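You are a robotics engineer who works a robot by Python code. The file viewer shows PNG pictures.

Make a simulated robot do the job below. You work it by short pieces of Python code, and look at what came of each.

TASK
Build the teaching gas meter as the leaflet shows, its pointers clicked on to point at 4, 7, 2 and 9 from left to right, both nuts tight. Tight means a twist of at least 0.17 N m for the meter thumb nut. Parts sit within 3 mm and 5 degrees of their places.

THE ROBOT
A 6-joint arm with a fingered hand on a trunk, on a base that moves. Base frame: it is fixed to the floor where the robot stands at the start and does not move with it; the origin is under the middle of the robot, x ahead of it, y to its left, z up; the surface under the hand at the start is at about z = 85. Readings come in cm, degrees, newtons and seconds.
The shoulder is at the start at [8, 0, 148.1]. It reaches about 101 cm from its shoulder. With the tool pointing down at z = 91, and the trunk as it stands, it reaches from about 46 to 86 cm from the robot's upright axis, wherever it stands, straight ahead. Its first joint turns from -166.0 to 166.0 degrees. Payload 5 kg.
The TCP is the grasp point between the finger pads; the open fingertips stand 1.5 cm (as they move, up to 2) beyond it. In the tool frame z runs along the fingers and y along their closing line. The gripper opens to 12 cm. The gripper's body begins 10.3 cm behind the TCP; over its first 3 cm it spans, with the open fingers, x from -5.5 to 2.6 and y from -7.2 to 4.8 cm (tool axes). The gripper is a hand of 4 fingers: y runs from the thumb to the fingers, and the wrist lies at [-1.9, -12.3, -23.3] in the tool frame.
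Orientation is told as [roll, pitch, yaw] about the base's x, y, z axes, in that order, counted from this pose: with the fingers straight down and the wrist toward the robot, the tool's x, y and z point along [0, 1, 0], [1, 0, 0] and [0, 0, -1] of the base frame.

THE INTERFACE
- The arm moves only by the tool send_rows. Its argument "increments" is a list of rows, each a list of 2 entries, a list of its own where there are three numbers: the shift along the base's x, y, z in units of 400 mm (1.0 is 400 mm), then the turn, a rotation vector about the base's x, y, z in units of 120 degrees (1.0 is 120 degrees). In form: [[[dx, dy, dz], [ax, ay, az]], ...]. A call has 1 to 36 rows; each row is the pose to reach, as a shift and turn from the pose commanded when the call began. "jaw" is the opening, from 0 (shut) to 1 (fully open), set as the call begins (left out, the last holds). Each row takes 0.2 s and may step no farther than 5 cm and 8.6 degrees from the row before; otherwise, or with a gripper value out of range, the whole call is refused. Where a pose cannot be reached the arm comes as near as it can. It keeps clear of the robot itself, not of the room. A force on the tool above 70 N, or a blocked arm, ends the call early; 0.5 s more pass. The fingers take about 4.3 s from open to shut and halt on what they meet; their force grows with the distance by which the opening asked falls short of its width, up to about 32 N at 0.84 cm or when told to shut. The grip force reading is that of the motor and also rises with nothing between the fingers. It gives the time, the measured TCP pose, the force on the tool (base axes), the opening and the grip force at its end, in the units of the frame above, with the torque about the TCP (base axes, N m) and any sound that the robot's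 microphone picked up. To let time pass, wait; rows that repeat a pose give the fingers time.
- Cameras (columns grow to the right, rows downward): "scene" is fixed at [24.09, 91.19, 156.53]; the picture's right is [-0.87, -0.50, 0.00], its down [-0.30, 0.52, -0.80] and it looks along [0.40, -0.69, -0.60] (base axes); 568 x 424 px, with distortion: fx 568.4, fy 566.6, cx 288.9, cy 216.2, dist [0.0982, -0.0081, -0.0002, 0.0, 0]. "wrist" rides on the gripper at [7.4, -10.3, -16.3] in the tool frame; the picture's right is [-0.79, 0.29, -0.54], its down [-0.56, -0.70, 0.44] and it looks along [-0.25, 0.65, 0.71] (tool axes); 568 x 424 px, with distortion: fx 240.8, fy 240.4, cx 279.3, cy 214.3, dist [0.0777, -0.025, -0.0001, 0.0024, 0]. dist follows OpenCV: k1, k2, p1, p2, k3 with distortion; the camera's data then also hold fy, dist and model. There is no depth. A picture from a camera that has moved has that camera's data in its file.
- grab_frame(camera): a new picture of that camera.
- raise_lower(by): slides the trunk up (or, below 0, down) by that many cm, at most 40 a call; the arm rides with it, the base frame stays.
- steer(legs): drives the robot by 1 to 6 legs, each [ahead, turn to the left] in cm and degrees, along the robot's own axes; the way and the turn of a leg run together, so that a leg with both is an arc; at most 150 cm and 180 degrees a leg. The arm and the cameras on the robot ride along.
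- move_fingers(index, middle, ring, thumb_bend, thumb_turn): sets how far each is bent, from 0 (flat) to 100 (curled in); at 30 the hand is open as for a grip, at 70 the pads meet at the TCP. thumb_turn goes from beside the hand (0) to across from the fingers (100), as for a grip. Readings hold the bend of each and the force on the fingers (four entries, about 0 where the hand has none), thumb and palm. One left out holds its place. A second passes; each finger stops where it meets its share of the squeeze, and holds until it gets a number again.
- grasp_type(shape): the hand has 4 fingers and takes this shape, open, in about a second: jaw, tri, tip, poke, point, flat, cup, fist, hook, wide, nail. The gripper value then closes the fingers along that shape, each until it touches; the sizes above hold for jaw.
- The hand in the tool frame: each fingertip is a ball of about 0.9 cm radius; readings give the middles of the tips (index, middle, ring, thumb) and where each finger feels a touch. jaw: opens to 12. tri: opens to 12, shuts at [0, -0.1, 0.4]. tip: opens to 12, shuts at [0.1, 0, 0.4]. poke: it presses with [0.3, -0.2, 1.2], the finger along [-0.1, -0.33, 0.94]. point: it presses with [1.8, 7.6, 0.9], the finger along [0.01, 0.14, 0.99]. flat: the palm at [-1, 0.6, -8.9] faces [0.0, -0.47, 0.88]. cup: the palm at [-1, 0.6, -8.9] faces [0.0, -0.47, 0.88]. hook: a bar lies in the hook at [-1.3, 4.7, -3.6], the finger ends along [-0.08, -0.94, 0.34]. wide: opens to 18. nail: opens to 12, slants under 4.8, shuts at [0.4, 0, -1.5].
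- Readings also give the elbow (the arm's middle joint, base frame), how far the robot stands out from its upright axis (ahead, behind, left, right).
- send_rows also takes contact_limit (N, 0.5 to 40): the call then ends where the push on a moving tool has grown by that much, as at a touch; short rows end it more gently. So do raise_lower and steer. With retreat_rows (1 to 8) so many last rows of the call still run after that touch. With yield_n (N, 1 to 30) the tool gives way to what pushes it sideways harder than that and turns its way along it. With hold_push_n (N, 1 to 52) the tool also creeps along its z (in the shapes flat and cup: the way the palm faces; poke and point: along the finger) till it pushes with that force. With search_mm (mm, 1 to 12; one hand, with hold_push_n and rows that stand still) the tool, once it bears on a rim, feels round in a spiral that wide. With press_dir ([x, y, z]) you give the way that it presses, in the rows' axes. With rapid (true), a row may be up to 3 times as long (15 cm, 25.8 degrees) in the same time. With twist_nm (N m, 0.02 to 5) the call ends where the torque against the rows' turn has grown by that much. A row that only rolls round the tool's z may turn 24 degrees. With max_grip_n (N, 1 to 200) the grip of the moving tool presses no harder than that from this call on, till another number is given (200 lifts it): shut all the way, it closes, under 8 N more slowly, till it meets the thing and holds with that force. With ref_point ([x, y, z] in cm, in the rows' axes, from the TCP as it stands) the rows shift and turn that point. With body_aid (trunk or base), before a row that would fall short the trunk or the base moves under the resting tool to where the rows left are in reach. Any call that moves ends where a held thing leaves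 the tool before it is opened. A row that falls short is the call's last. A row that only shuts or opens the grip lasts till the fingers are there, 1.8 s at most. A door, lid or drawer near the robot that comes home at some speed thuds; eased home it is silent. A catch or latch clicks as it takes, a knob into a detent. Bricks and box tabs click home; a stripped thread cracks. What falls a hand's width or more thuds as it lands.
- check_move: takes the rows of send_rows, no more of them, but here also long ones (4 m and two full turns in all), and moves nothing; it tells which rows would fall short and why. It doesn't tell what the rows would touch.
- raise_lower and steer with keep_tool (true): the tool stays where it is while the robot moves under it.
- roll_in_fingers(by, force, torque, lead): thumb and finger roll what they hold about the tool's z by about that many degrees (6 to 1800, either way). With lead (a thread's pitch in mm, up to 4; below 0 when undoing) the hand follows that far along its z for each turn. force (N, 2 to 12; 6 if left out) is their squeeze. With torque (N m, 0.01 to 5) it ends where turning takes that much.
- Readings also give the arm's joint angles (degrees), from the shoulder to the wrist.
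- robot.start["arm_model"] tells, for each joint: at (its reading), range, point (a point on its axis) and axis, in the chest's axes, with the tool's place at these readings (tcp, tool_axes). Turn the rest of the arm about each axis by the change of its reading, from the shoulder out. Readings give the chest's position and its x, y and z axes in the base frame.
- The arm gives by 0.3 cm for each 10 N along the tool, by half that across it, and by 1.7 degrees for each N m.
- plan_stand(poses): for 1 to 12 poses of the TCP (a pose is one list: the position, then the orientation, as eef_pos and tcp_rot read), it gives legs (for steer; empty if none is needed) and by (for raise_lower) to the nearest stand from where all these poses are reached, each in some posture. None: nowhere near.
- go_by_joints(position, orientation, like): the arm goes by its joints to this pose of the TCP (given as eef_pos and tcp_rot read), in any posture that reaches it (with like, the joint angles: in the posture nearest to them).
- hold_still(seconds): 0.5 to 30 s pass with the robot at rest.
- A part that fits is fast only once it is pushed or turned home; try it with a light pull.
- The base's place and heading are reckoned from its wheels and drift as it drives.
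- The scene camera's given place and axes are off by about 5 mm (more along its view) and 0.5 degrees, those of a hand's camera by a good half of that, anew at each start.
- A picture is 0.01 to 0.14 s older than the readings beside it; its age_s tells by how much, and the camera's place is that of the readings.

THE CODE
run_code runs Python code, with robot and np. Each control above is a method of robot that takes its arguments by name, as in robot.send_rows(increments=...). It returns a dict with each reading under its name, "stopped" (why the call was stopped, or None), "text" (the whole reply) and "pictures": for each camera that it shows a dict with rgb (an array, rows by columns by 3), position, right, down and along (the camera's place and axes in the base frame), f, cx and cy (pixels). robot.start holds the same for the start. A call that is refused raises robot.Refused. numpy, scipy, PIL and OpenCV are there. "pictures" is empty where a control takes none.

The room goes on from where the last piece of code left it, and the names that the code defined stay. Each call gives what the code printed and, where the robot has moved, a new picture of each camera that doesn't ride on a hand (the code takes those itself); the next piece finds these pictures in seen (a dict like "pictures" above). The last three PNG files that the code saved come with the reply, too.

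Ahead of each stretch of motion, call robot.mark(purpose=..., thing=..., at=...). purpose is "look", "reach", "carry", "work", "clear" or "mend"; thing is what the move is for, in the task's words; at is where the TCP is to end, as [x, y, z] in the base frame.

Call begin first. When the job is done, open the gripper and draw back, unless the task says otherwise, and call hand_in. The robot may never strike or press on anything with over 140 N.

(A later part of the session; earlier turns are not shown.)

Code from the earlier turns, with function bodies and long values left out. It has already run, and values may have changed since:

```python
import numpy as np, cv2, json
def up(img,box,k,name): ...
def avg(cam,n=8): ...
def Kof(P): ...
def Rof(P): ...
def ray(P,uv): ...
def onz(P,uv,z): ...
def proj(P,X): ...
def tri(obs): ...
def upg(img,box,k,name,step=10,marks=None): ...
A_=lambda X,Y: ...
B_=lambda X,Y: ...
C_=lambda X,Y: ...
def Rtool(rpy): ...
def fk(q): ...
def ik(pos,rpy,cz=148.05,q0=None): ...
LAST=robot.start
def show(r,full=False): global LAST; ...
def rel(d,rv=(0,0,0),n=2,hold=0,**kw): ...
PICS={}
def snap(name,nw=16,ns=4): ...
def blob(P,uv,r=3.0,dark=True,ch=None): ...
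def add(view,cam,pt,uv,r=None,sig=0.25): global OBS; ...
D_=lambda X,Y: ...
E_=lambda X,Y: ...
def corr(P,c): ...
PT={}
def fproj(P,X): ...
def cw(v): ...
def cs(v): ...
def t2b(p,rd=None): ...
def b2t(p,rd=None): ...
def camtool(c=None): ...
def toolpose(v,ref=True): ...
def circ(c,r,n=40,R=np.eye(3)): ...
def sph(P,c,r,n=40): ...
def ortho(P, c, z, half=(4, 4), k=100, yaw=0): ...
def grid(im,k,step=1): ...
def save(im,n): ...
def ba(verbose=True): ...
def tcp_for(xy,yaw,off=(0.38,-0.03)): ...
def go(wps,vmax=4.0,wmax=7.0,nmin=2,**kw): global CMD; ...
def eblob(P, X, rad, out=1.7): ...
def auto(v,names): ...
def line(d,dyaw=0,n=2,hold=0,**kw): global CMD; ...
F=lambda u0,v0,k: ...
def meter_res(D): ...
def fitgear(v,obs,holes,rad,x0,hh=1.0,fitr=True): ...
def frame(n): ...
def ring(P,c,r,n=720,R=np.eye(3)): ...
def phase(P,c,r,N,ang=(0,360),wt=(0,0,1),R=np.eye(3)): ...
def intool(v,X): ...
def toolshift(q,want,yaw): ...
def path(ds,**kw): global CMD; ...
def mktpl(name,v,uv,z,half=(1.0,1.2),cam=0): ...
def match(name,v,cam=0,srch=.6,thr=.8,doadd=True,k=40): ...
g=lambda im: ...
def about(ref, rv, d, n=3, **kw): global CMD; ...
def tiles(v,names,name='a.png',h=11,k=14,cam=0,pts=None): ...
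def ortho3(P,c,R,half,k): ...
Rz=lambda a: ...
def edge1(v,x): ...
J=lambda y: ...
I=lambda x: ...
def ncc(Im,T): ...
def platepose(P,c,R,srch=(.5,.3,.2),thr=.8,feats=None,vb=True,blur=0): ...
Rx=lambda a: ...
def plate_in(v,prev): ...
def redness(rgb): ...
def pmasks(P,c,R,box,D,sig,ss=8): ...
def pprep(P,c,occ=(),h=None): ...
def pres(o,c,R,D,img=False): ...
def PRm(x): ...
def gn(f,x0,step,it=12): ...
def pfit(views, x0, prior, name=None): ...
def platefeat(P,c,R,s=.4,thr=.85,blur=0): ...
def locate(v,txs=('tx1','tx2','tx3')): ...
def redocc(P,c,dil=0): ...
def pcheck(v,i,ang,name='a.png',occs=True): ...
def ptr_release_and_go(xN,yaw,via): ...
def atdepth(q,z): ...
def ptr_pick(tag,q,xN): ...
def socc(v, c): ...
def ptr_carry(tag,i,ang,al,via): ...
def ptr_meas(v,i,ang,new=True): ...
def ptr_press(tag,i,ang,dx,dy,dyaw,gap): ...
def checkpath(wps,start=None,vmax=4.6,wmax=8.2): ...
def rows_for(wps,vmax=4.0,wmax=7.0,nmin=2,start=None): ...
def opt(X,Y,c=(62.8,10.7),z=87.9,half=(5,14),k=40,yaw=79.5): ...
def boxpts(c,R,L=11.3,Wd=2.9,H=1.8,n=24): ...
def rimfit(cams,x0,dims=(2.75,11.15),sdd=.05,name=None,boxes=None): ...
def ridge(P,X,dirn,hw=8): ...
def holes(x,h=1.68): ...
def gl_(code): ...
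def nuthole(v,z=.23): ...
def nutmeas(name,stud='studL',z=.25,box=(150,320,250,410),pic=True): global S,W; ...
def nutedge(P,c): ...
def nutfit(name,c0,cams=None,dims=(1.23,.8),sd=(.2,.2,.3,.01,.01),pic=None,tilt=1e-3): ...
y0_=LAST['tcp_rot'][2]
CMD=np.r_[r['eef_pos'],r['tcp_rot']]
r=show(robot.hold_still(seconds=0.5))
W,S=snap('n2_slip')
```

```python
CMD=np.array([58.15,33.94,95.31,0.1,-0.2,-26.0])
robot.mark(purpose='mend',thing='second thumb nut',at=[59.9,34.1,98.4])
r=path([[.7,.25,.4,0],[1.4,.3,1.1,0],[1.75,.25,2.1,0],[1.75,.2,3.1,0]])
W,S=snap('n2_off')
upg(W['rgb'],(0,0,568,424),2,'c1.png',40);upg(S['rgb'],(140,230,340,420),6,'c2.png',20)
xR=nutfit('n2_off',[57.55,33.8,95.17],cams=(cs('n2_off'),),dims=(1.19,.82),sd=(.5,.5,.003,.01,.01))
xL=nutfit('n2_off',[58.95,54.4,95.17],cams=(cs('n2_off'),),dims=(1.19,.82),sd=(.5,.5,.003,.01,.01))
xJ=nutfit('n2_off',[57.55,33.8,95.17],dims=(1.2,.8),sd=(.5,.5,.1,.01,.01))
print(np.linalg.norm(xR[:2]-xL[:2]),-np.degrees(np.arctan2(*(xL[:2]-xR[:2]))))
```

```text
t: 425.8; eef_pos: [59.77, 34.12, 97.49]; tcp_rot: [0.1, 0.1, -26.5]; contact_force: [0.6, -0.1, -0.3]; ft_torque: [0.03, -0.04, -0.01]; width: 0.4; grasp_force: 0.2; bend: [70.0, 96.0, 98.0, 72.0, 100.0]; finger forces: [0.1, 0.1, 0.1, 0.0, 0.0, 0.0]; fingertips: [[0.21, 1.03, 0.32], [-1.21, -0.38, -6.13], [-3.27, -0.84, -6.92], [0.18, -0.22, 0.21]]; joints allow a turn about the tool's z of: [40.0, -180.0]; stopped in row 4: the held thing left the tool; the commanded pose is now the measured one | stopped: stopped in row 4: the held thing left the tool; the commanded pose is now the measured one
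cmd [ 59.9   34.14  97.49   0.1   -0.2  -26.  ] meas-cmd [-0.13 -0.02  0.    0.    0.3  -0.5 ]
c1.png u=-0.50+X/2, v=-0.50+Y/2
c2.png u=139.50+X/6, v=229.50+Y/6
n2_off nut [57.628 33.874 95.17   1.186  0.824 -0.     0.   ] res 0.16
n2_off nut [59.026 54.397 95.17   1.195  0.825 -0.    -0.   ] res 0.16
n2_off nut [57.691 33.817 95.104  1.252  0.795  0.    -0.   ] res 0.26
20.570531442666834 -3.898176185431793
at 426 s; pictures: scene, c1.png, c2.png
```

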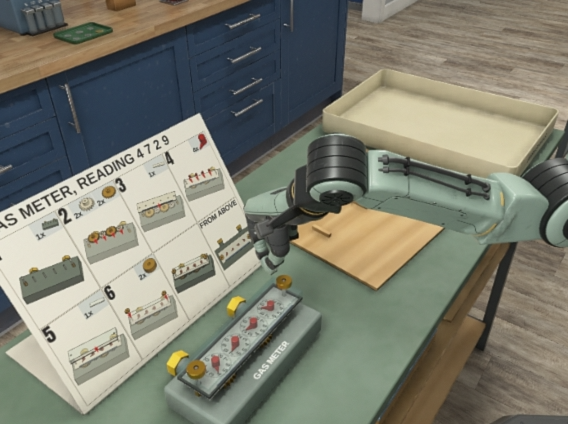

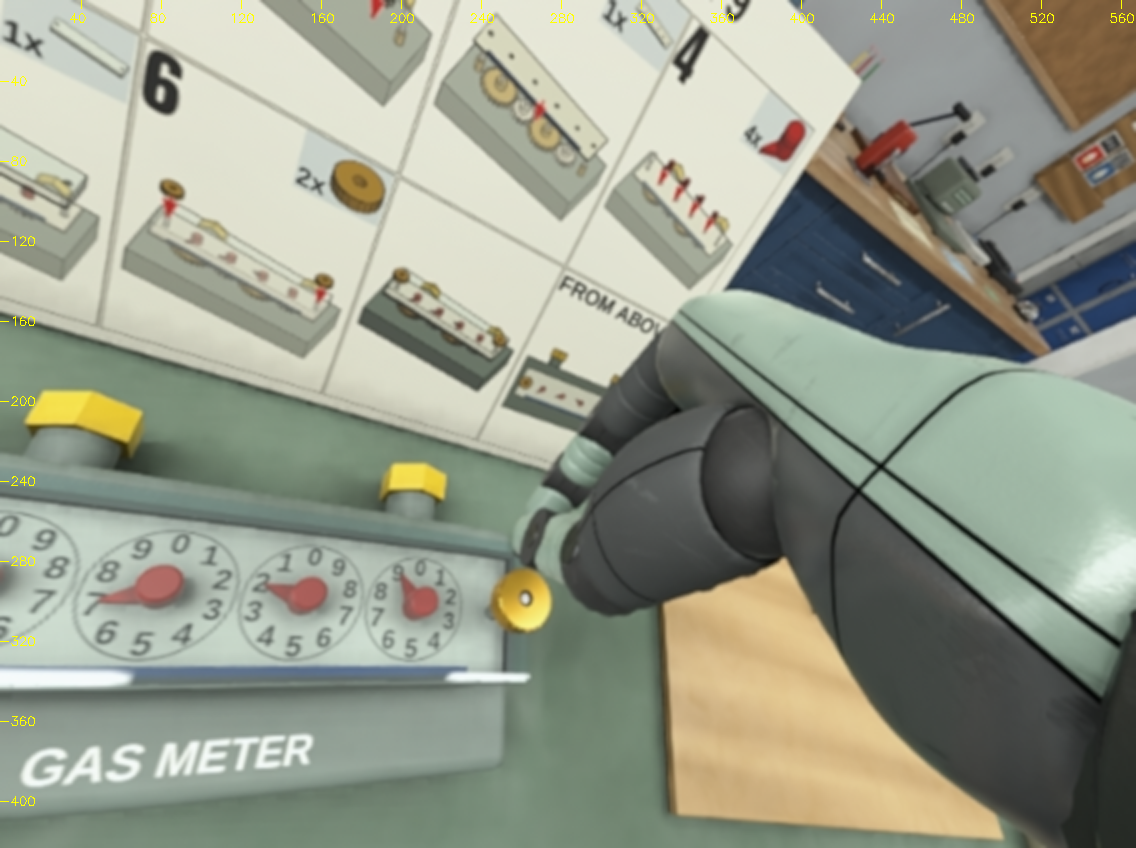

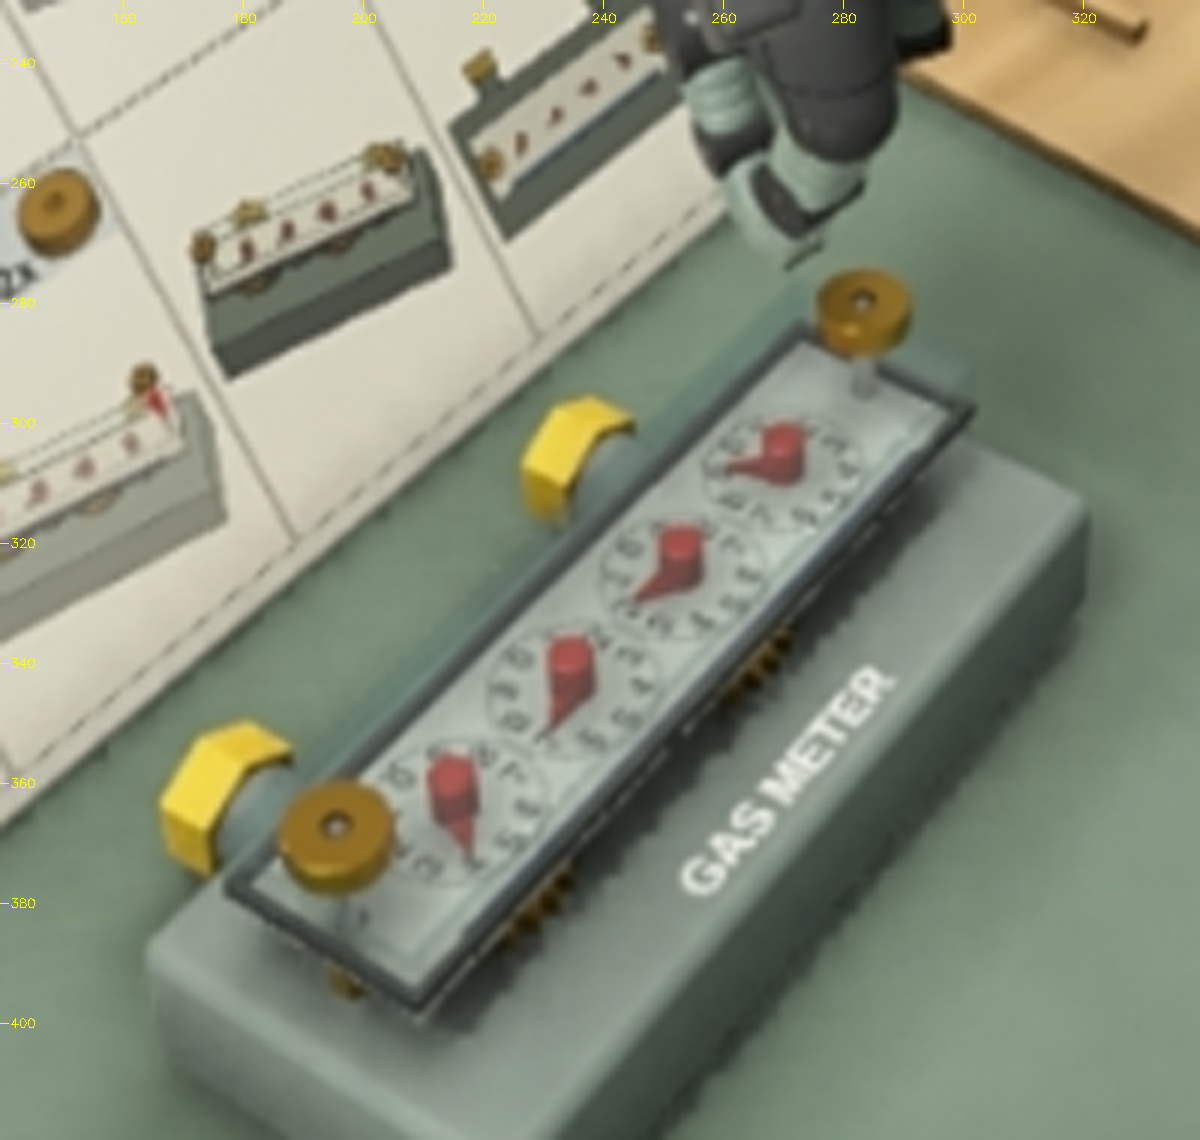

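```python
NR=np.array([57.63,33.87,95.17]);ori=[0,-4,60]
CMD=np.array([59.77,34.12,97.49,0.1,0.1,-26.5])
tg=np.r_[NR[:2],94.88]-Rtool(ori)@[0.08,-0.05,0.41]+[0.06,0.04,-0.15];print(tg)
robot.mark(purpose='mend',thing='second thumb nut',at=[round(float(a),2) for a in tg])
wp=[[58.6,34,98.0,0,-2,17],[tg[0],tg[1],97.3]+ori]
checkpath(wp)
r=go(wp,wmax=8,jaw=3.7/12)
W,S=snap('n2_re')
xJ=nutfit('n2_re',NR,cams=(cw('n2_re'),),dims=(1.2,.8),sd=(.5,.5,.003,.01,.01));print(intool('n2_re',xJ[:3]),toolpose('n2_re')[0])
upg(W['rgb'],(180,190,360,340),6,'c1.png',20,marks=fproj(cw('n2_re'),np.r_[circ(NR,1.2,24),circ(NR-[0,0,.8],1.2,24),[NR]]));upg(S['rgb'],(235,235,335,325),10,'c2.png',20)
```

```text
[57.76992106 33.88842733 95.14248908]
14 rows; max step 0.3 8.0 joint margin 18.0 leaflet 11.8
t: 429.2; eef_pos: [57.72, 33.89, 97.31]; tcp_rot: [0.1, -4.0, 60.1]; contact_force: [0.1, -0.4, -0.3]; ft_torque: [-0.01, 0.01, -0.01]; width: 3.46; grasp_force: 0.0; bend: [57.0, 93.0, 95.0, 58.0, 100.0]; finger forces: [0.0, 0.0, 0.0, 0.0, 0.0, 0.1]; fingertips: [[0.04, 2.72, 0.53], [-1.23, -0.45, -5.63], [-3.29, -0.66, -6.5], [-0.04, -2.83, 0.32]]; joints allow a turn about the tool's z of: [120.0, -100.0] | stopped: None
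cmd [57.77 33.89 97.3   0.   -4.   60.  ] meas-cmd [-0.05  0.    0.01  0.1   0.    0.1 ]
n2_re nut [57.496 33.842 95.17   1.186  0.798 -0.    -0.   ] res 0.46
[ 0.10736534 -0.35842455  2.14350745] [57.6988393  33.95873621 97.33323615]
c1.png u=179.50+X/6, v=189.50+Y/6
c2.png u=234.50+X/10, v=234.50+Y/10
at 429 s; pictures: scene, c1.png, c2.png
```

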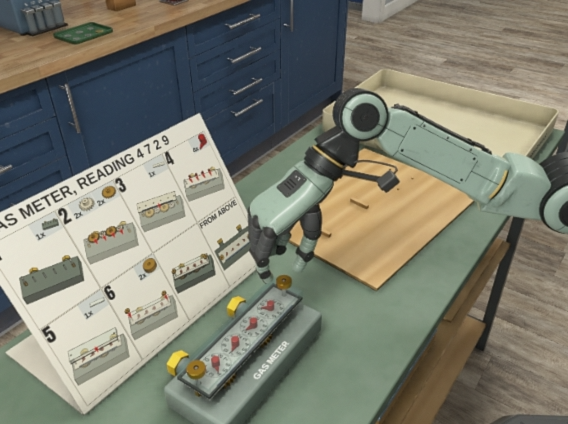

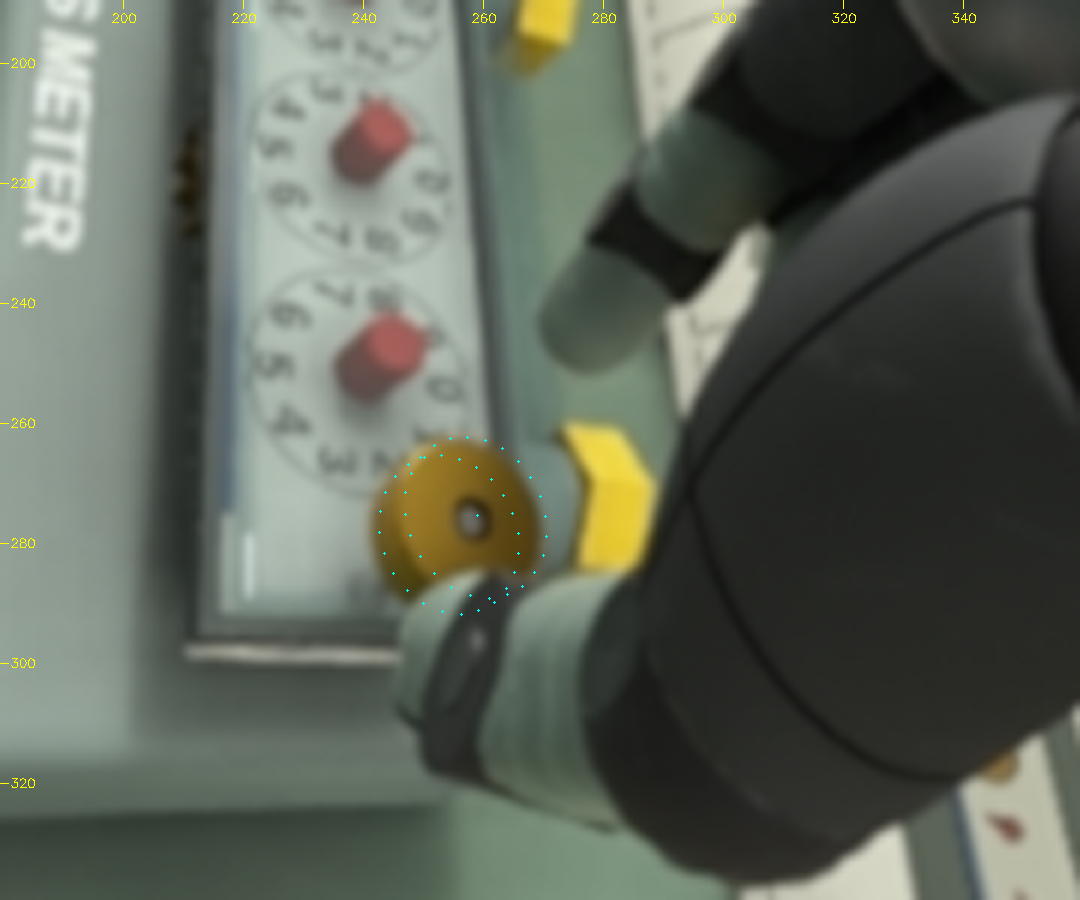

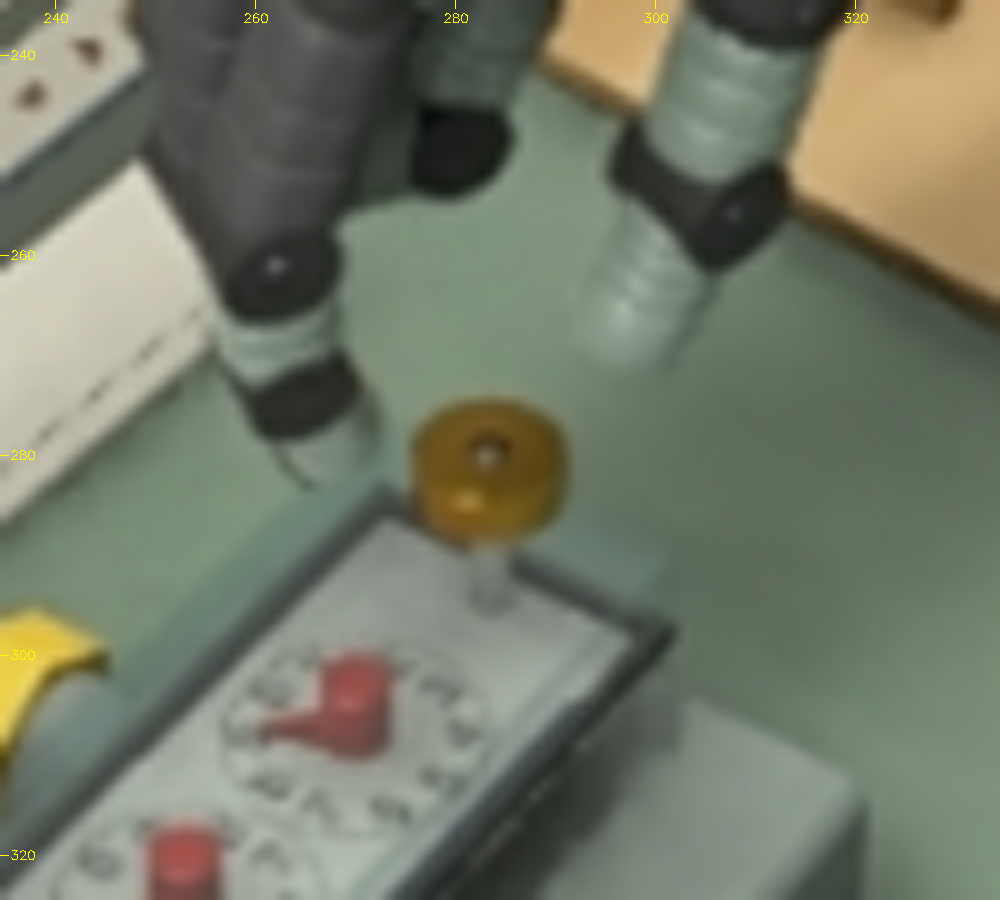

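```python
r=path([[-.01,-.04,-z,0] for z in (.45,1.0,1.5,1.8,1.97,2.08,2.16)],contact_limit=2.0)
W,S=snap('n2_re2')
print(nuthole('n2_re2',.12),nuthole('n2_g2',.31),toolpose('n2_re2')[0])
upg(W['rgb'],(200,190,360,330),6,'c1.png',20,marks=fproj(camtool(),np.r_[circ([0.06,-0.04,.12],1.2,24),[[0.06,-0.04,.12]]]));upg(S['rgb'],(235,235,335,325),10,'c2.png',20)
```

```text
t: 430.8; eef_pos: [57.83, 33.83, 95.23]; tcp_rot: [0.2, -4.0, 60.0]; contact_force: [-0.3, 0.2, 0.1]; ft_torque: [-0.01, 0.01, 0.0]; width: 3.46; grasp_force: 0.1; bend: [57.0, 93.0, 95.0, 58.0, 100.0]; finger forces: [0.1, 0.0, 0.0, 0.0, 0.0, 0.0]; fingertips: [[0.04, 2.72, 0.53], [-1.23, -0.45, -5.63], [-3.29, -0.66, -6.5], [-0.04, -2.83, 0.32]]; joints allow a turn about the tool's z of: [130.0, -120.0] | stopped: None
cmd [57.76 33.85 95.14  0.   -4.   60.  ] meas-cmd [ 0.07 -0.02  0.09  0.2   0.    0.  ]
(array([274.2469194 , 267.07841555]), array([-0.2122504 ,  0.02777155,  0.12095737]), array([58.02156816, 33.86092819, 95.09681452])) (array([272.24581199, 266.27865938]), array([-0.09899754,  0.10164869,  0.31076841]), array([58.2055661 , 33.86579329, 95.19257348])) [57.81988927 33.9347832  95.21649425]
c1.png u=199.50+X/6, v=189.50+Y/6
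c2.png u=234.50+X/10, v=234.50+Y/10
at 431 s; pictures: scene, c1.png, c2.png
```

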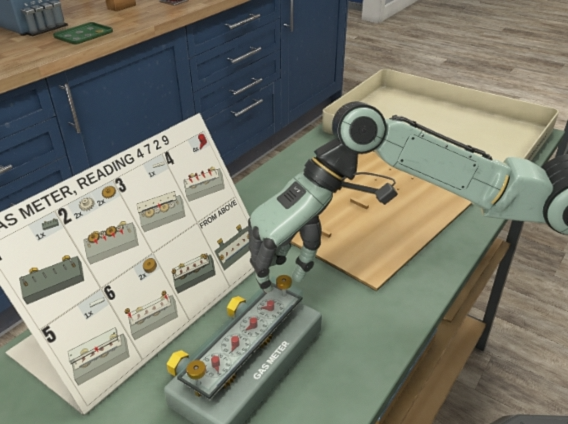

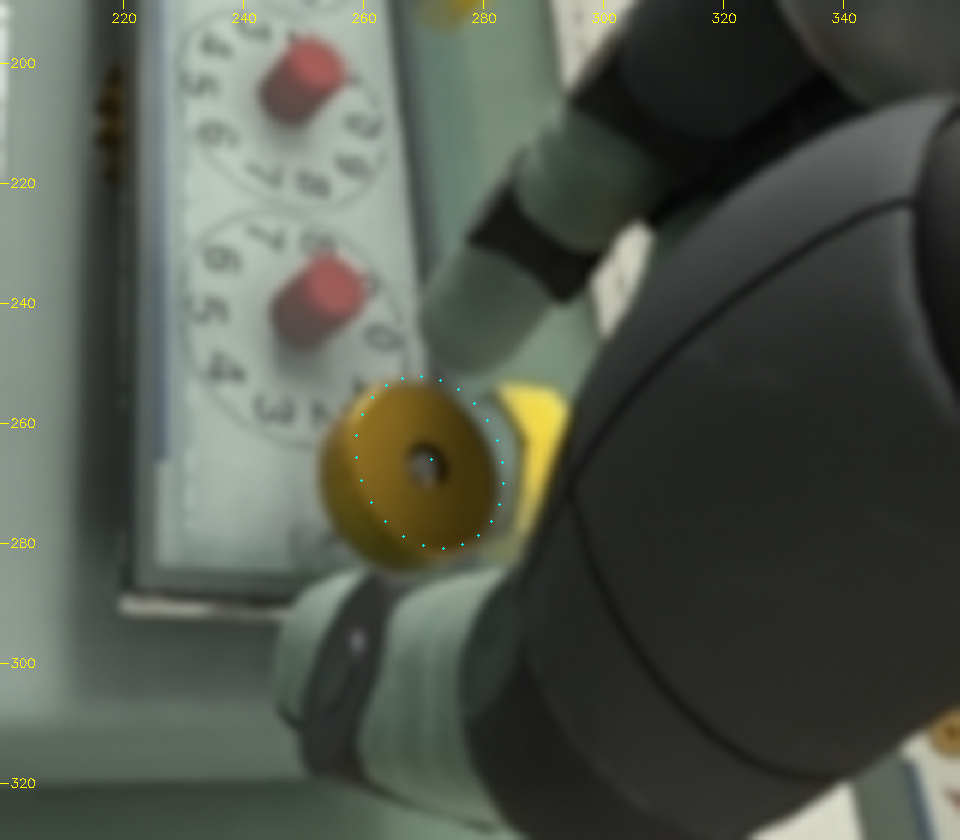

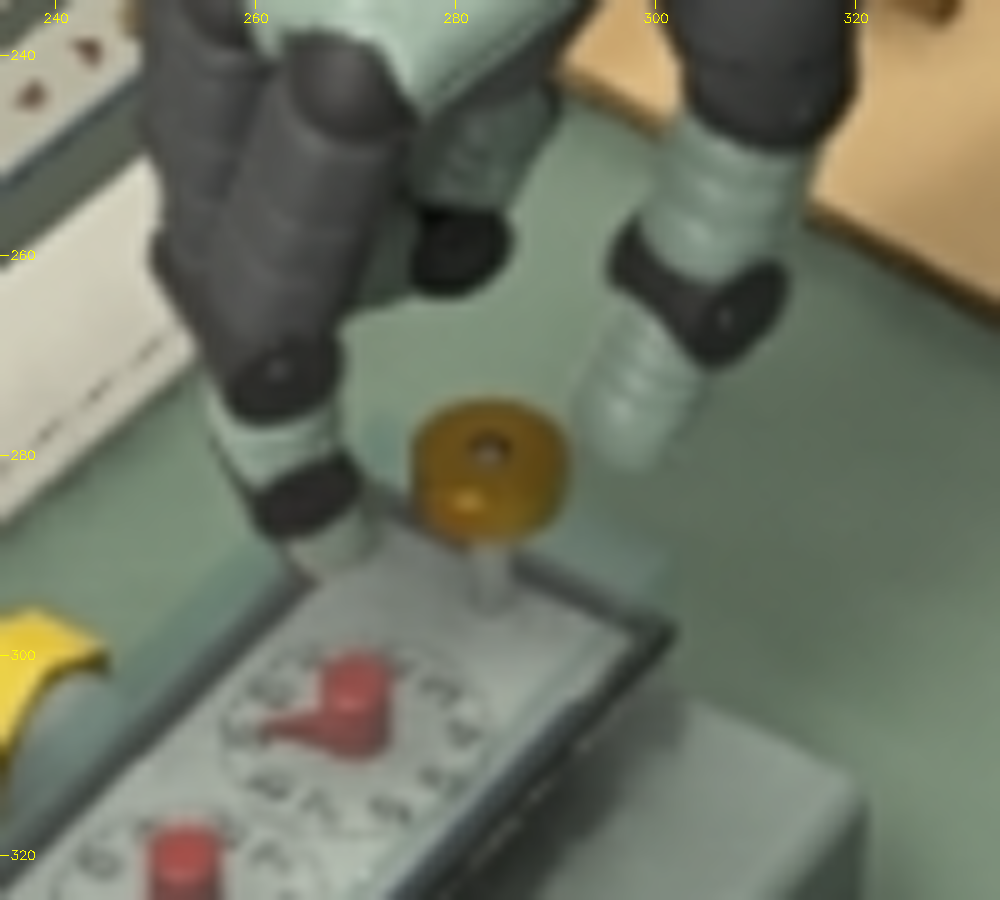

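```python
r=path([[0,0,-0.08,0]]*3,jaw=0,max_grip_n=18)
W,S=snap('n2_re3')
upg(W['rgb'],(200,190,360,330),6,'c1.png',20,marks=fproj(camtool(),np.r_[circ([0.06,-0.04,.12],1.2,24),[[0.06,-0.04,.12]]]));upg(S['rgb'],(235,235,335,325),10,'c2.png',20)
```

```text
t: 432.7; eef_pos: [57.79, 33.86, 95.27]; tcp_rot: [0.2, -4.3, 60.1]; contact_force: [0.8, 0.9, 3.6]; mean force: [0.39, 1.19, 3.34]; ft_torque: [0.04, 0.01, 0.02]; width: 1.8; grasp_force: 18.4; bend: [64.0, 99.0, 100.0, 63.0, 100.0]; finger forces: [21.4, 0.1, 0.0, 0.1, 17.3, 0.0]; fingertips: [[0.13, 1.65, 0.45], [-1.08, -0.42, -6.59], [-3.3, -0.69, -7.46], [-0.08, -2.07, 0.28]]; touch: [[0.05, 1.28, 0.75], -, -, [0.07, -1.42, 0.41]]; joints allow a turn about the tool's z of: [130.0, -120.0] | stopped: None
cmd [57.76 33.85 95.06  0.   -4.   60.  ] meas-cmd [ 0.03  0.01  0.21  0.2  -0.3   0.1 ]
c1.png u=199.50+X/6, v=189.50+Y/6
c2.png u=234.50+X/10, v=234.50+Y/10
at 433 s; pictures: scene, c1.png, c2.png
```

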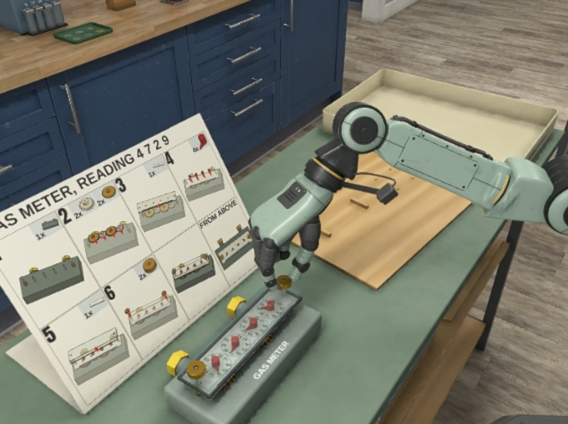

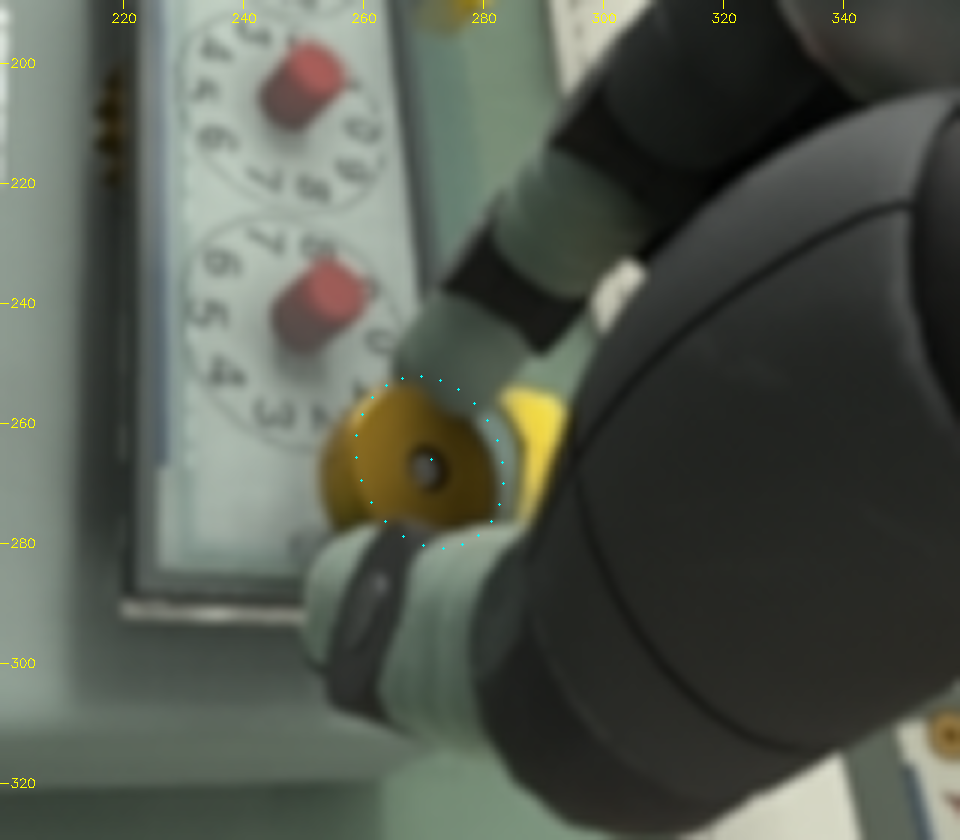

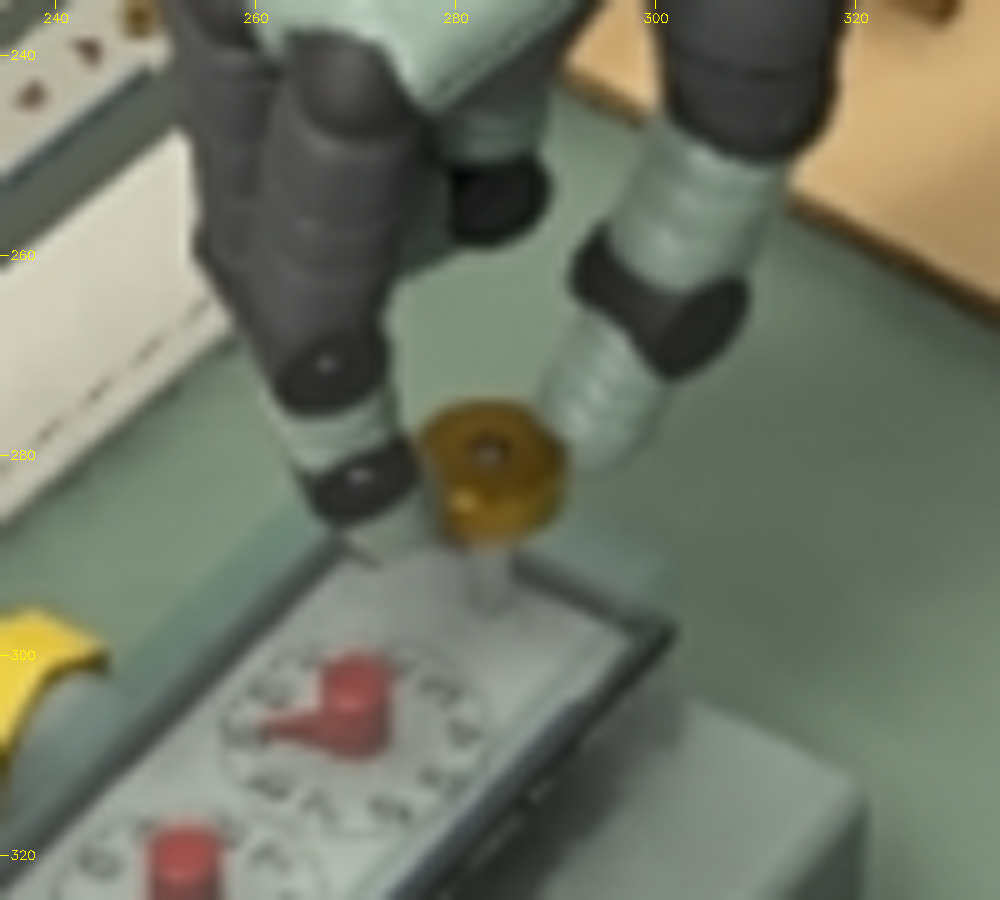

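```python
r=path([[0,0.01,0.08,0],[0,0.02,0.16,0]])
```

```text
t: 433.3; eef_pos: [57.79, 33.86, 95.28]; tcp_rot: [0.1, -4.1, 60.0]; contact_force: [-1.0, -0.1, 1.6]; ft_torque: [0.03, -0.03, 0.0]; width: 1.8; grasp_force: 18.5; bend: [64.0, 100.0, 100.0, 63.0, 100.0]; finger forces: [19.8, 0.1, 0.1, 0.1, 17.2, 0.0]; fingertips: [[0.27, 1.67, 0.58], [-1.06, -0.29, -7.0], [-3.23, -0.57, -7.81], [-0.08, -2.07, 0.28]]; touch: [[0.11, 1.21, 0.59], -, -, [0.13, -1.4, 0.36]]; joints allow a turn about the tool's z of: [130.0, -120.0] | stopped: None
cmd [57.76 33.87 95.22  0.   -4.   60.  ] meas-cmd [ 0.03 -0.01  0.06  0.1  -0.1   0.  ]
at 433 s; pictures: scene
```

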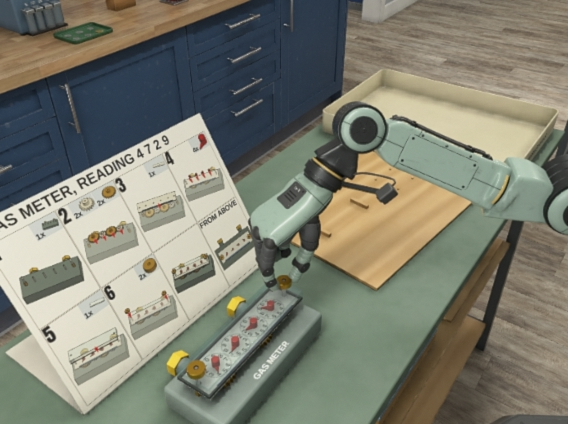

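```python
robot.mark(purpose='work',thing='second thumb nut',at=[57.78,33.86,95.28])
y0_=LAST['tcp_rot'][2];rp=Rtool([0,-4,60])@[0.09,-0.14,0.3];print(rp)
r=show(robot.send_rows(increments=[[[0,0,min(i,4)*.01/40],[0,0,-1.2*i/120]] for i in range(1,19)],twist_nm=0.26,ref_point=[float(a) for a in rp]))
CMD=np.r_[r['eef_pos'],r['tcp_rot']];print('turned',CMD[5]-y0_)
if r['stopped'] and 'torque' in r['stopped'] and r['ft_torque'][2]>.2:
    robot.mark(purpose='clear',thing='second thumb nut',at=[57.78,33.86,95.3])
    r=path([[0,0,.03,0]]*2,jaw=3.9/12)
W,S=snap('n2_t3')
upg(W['rgb'],(200,190,360,330),6,'c1.png',20);upg(S['rgb'],(140,230,340,420),6,'c2.png',20)
```

```text
[-0.1373083  -0.05782495 -0.30903512]
t: 437.2; eef_pos: [57.97, 33.78, 95.22]; tcp_rot: [0.1, -4.0, 38.7]; contact_force: [-0.4, -0.3, -0.7]; ft_torque: [0.0, -0.03, 0.14]; width: 1.84; grasp_force: 18.1; bend: [64.0, 100.0, 100.0, 63.0, 100.0]; finger forces: [19.4, 0.0, 0.1, 0.0, 18.2, 0.1]; fingertips: [[0.35, 1.67, 0.49], [-1.04, -0.2, -7.02], [-3.33, -0.49, -7.69], [-0.04, -2.02, 0.32]]; touch: [[0.36, 1.11, 0.45], -, -, [-0.08, -1.21, 0.37]]; joints allow a turn about the tool's z of: [110.0, -150.0] | stopped: None
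turned -21.299999999999997
c1.png u=199.50+X/6, v=189.50+Y/6
c2.png u=139.50+X/6, v=229.50+Y/6
at 437 s; pictures: scene, c1.png, c2.png
```

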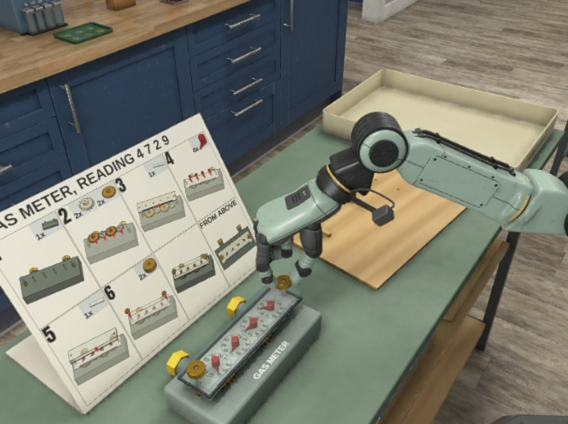

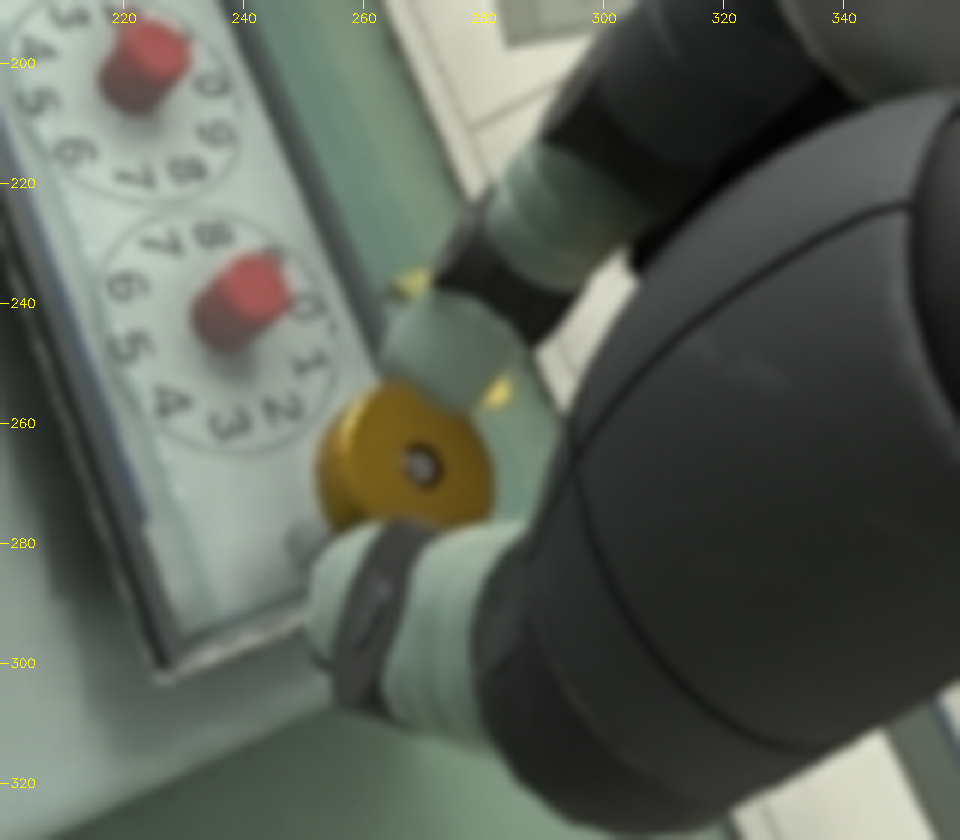

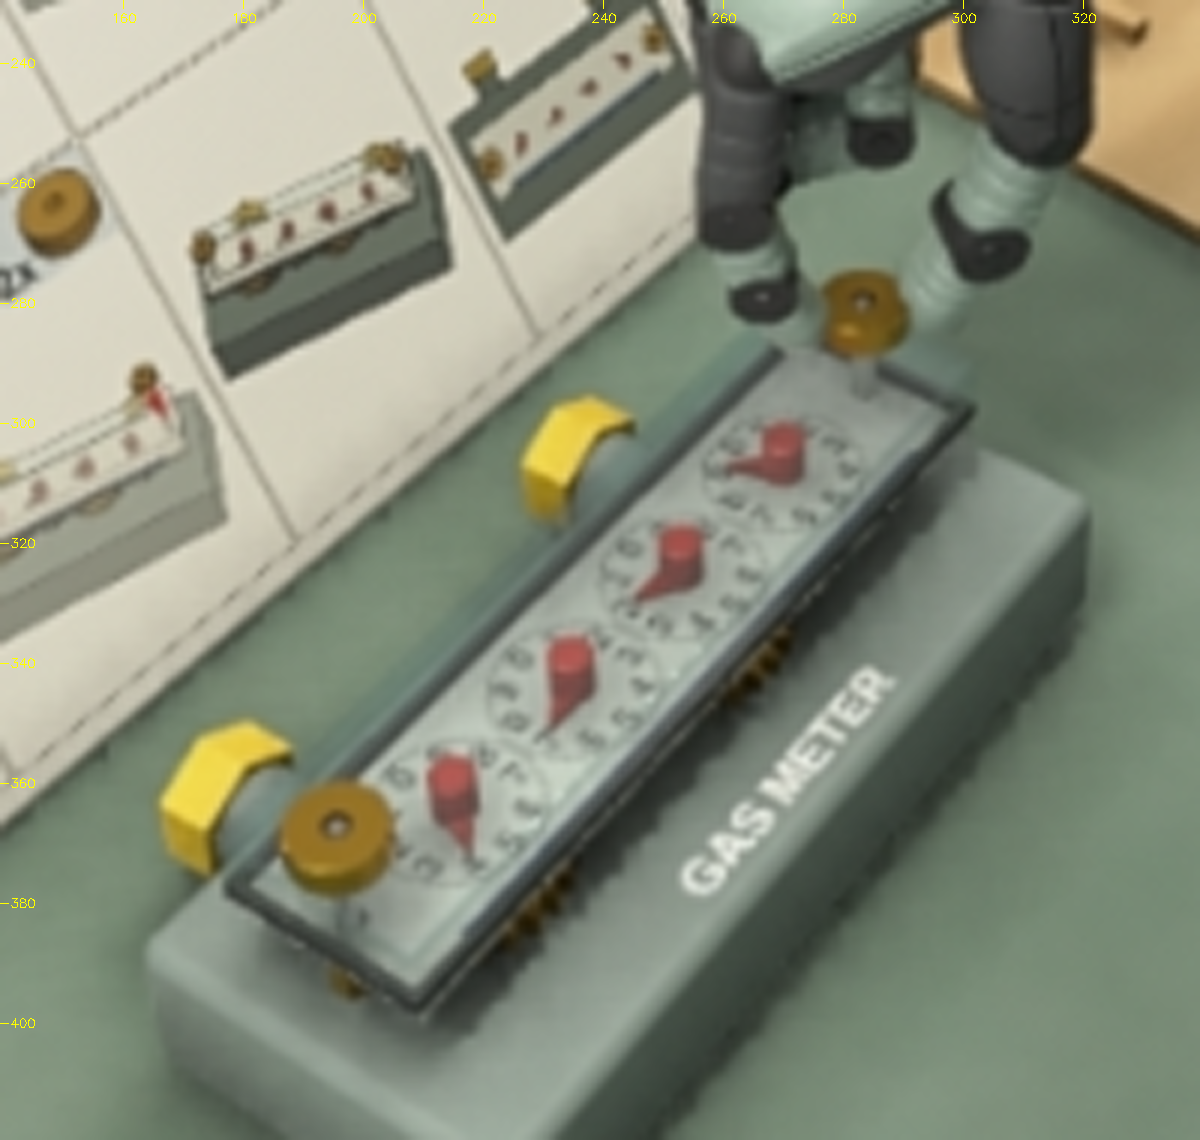

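```python
print([ik([57.8,33.9,95.3],[0,-4,y_])[1:] for y_ in (70,80,90)])
assert ik([57.8,33.9,95.3],[0,-4,82])[2]>8
robot.mark(purpose='work',thing='second thumb nut',at=[57.72,33.88,95.3])
r=path([[0,0,.06,0]]*2,jaw=3.4/12)
rp=Rtool([0,-4,38.7])@[0.12,-0.14,0.3];print(rp)
ang=[3,9,17,25,33,39.5,43]
r=show(robot.send_rows(increments=[[[0,0,0],[0,0,a/120]] for a in ang],ref_point=[float(a) for a in rp]))
CMD=np.r_[r['eef_pos'],r['tcp_rot']]
W,S=snap('n2_re4')
upg(W['rgb'],(200,190,360,330),6,'c1.png',20,marks=fproj(camtool(),np.r_[circ([0.08,-0.08,.25],1.2,24),[[0.08,-0.08,.25]]]));upg(S['rgb'],(235,235,335,325),10,'c2.png',20)
```

```text
[(np.float64(2.6124575242893882e-14), np.float64(32.56903853819293)), (np.float64(3.726360820027857e-14), np.float64(28.51739073133345)), (np.float64(1.2558420023838024e-13), np.float64(24.231348979047837))]
t: 438.9; eef_pos: [57.94, 33.81, 95.27]; tcp_rot: [-0.1, -4.0, 38.5]; contact_force: [0.0, 0.5, -0.1]; ft_torque: [0.03, 0.01, -0.01]; width: 3.32; grasp_force: 0.2; bend: [58.0, 93.0, 95.0, 58.0, 100.0]; finger forces: [0.0, 0.0, 0.1, 0.1, 0.0, 0.0]; fingertips: [[0.08, 2.64, 0.5], [-1.09, -0.38, -5.6], [-3.27, -0.83, -6.55], [-0.05, -2.8, 0.26]]; joints allow a turn about the tool's z of: [110.0, -150.0] | stopped: None
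cmd [57.97 33.78 95.28  0.1  -4.   38.7 ] meas-cmd [-0.03  0.03 -0.01 -0.2   0.   -0.2 ]
[-0.1676912   0.01941532 -0.30903512]
t: 440.8; eef_pos: [57.89, 33.85, 95.25]; tcp_rot: [-0.2, -4.2, 81.5]; contact_force: [-0.1, 0.7, -0.8]; ft_torque: [0.02, 0.0, 0.0]; width: 3.31; grasp_force: 0.1; bend: [58.0, 93.0, 95.0, 58.0, 100.0]; finger forces: [0.1, 0.1, 0.0, 0.0, 0.0, 0.1]; fingertips: [[0.08, 2.64, 0.5], [-1.11, -0.51, -5.55], [-3.27, -0.83, -6.55], [-0.05, -2.8, 0.26]]; joints allow a turn about the tool's z of: [150.0, -90.0] | stopped: None
c1.png u=199.50+X/6, v=189.50+Y/6
c2.png u=234.50+X/10, v=234.50+Y/10
at 441 s; pictures: scene, c1.png, c2.png
```

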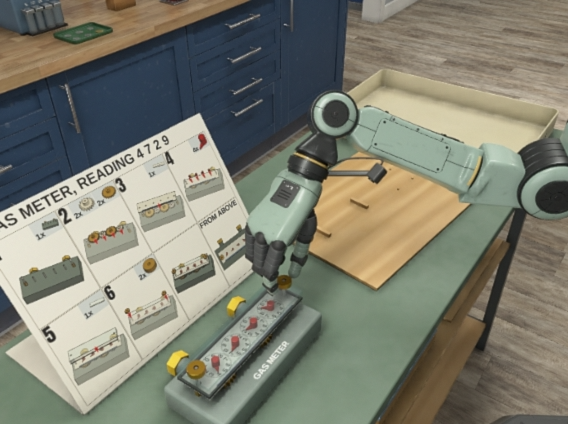

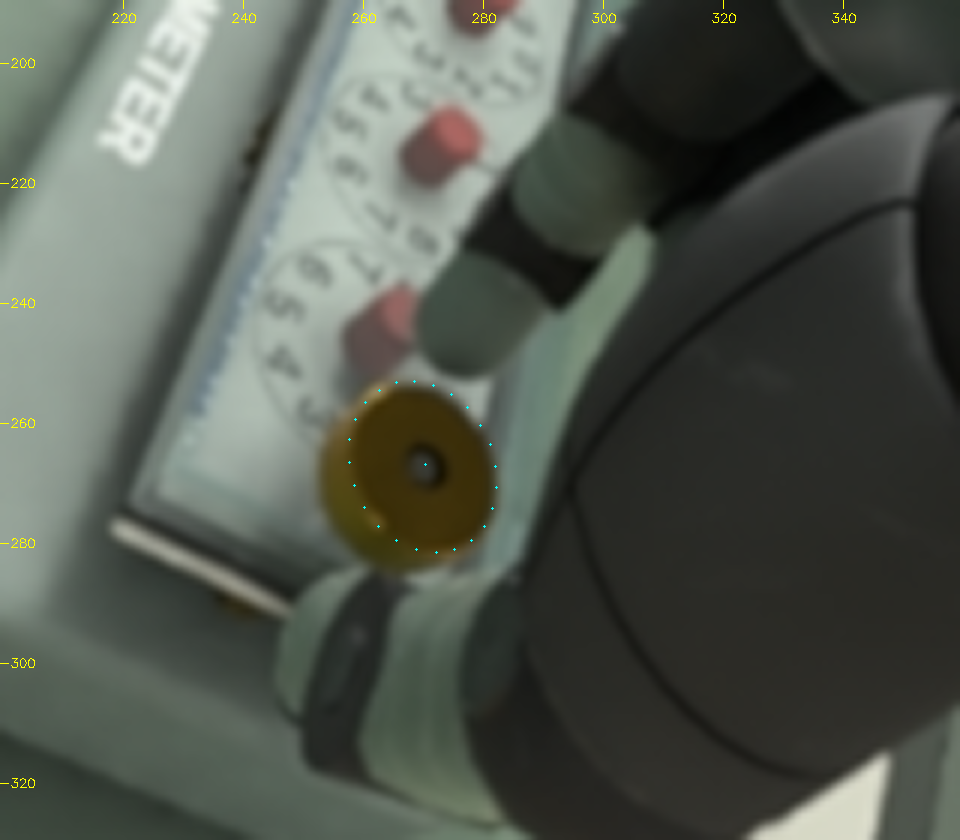

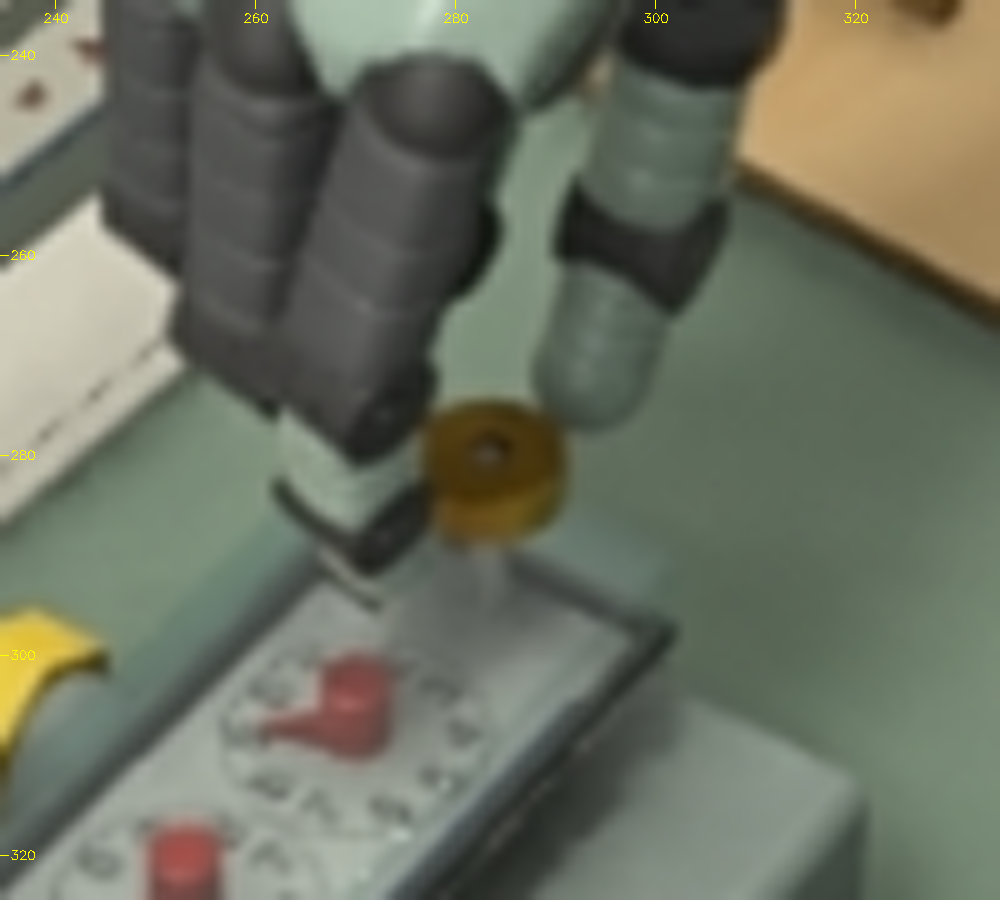

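```python
r=path([[0,0,0.04,0]]*3,jaw=0,max_grip_n=19)
def brief(r):
    t=np.array(r['fingertips']);print('yaw',r['tcp_rot'][2],'Tz',r['ft_torque'],'F',r['contact_force'],[l for l in r['text'].split('\n') if l.startswith(('finger forces','touch','heard','stopped'))],t[0],t[3])
def twist(deg,lim,off=(0.09,-0.12,0.3)):
    global LAST,CMD
    rp=Rtool(LAST['tcp_rot'])@np.array(off);n=int(np.ceil(deg/1.3))
    r=robot.send_rows(increments=[[[0,0,0],[0,0,-deg*i/n/120]] for i in range(1,n+1)],twist_nm=float(lim),ref_point=[float(a) for a in rp])
    LAST=r;CMD=np.r_[r['eef_pos'],r['tcp_rot']];brief(r);return r
if r['grasp_force']>8:
    r=twist(9,.26)
W,S=snap('n2_t4')
upg(W['rgb'],(200,190,360,330),6,'c1.png',20);upg(S['rgb'],(235,235,335,325),10,'c2.png',20)
```

```text
t: 442.6; eef_pos: [57.75, 33.9, 95.33]; tcp_rot: [0.0, -4.2, 81.2]; contact_force: [0.2, -0.4, -0.4]; mean force: [0.47, -0.24, 0.24]; ft_torque: [-0.01, -0.01, -0.06]; width: 1.88; grasp_force: 19.3; bend: [64.0, 100.0, 100.0, 62.0, 100.0]; finger forces: [17.4, 0.0, 0.0, 0.0, 17.4, 0.0]; fingertips: [[0.24, 1.58, 0.49], [-1.06, -0.42, -6.66], [-3.33, -0.74, -7.56], [0.03, -2.1, 0.33]]; touch: [[0.22, 1.05, 0.39], -, -, [0.01, -1.39, 0.41]]; joints allow a turn about the tool's z of: [150.0, -90.0] | stopped: None
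cmd [57.89 33.85 95.29 -0.2  -4.2  81.5 ] meas-cmd [-0.14  0.05  0.04  0.2   0.   -0.3 ]
yaw 72.3 Tz [0.01, 0.02, 0.05] F [-1.9, 1.2, 0.0] ['finger forces: [17.9, 0.1, 0.0, 0.0, 17.7, 0.0]', 'touch: [[0.12, 1.03, 0.44], -, -, [-0.14, -1.45, 0.36]]'] [0.24 1.58 0.49] [-0.16 -2.14  0.32]
c1.png u=199.50+X/6, v=189.50+Y/6
c2.png u=234.50+X/10, v=234.50+Y/10
at 444 s; pictures: scene, c1.png, c2.png
```

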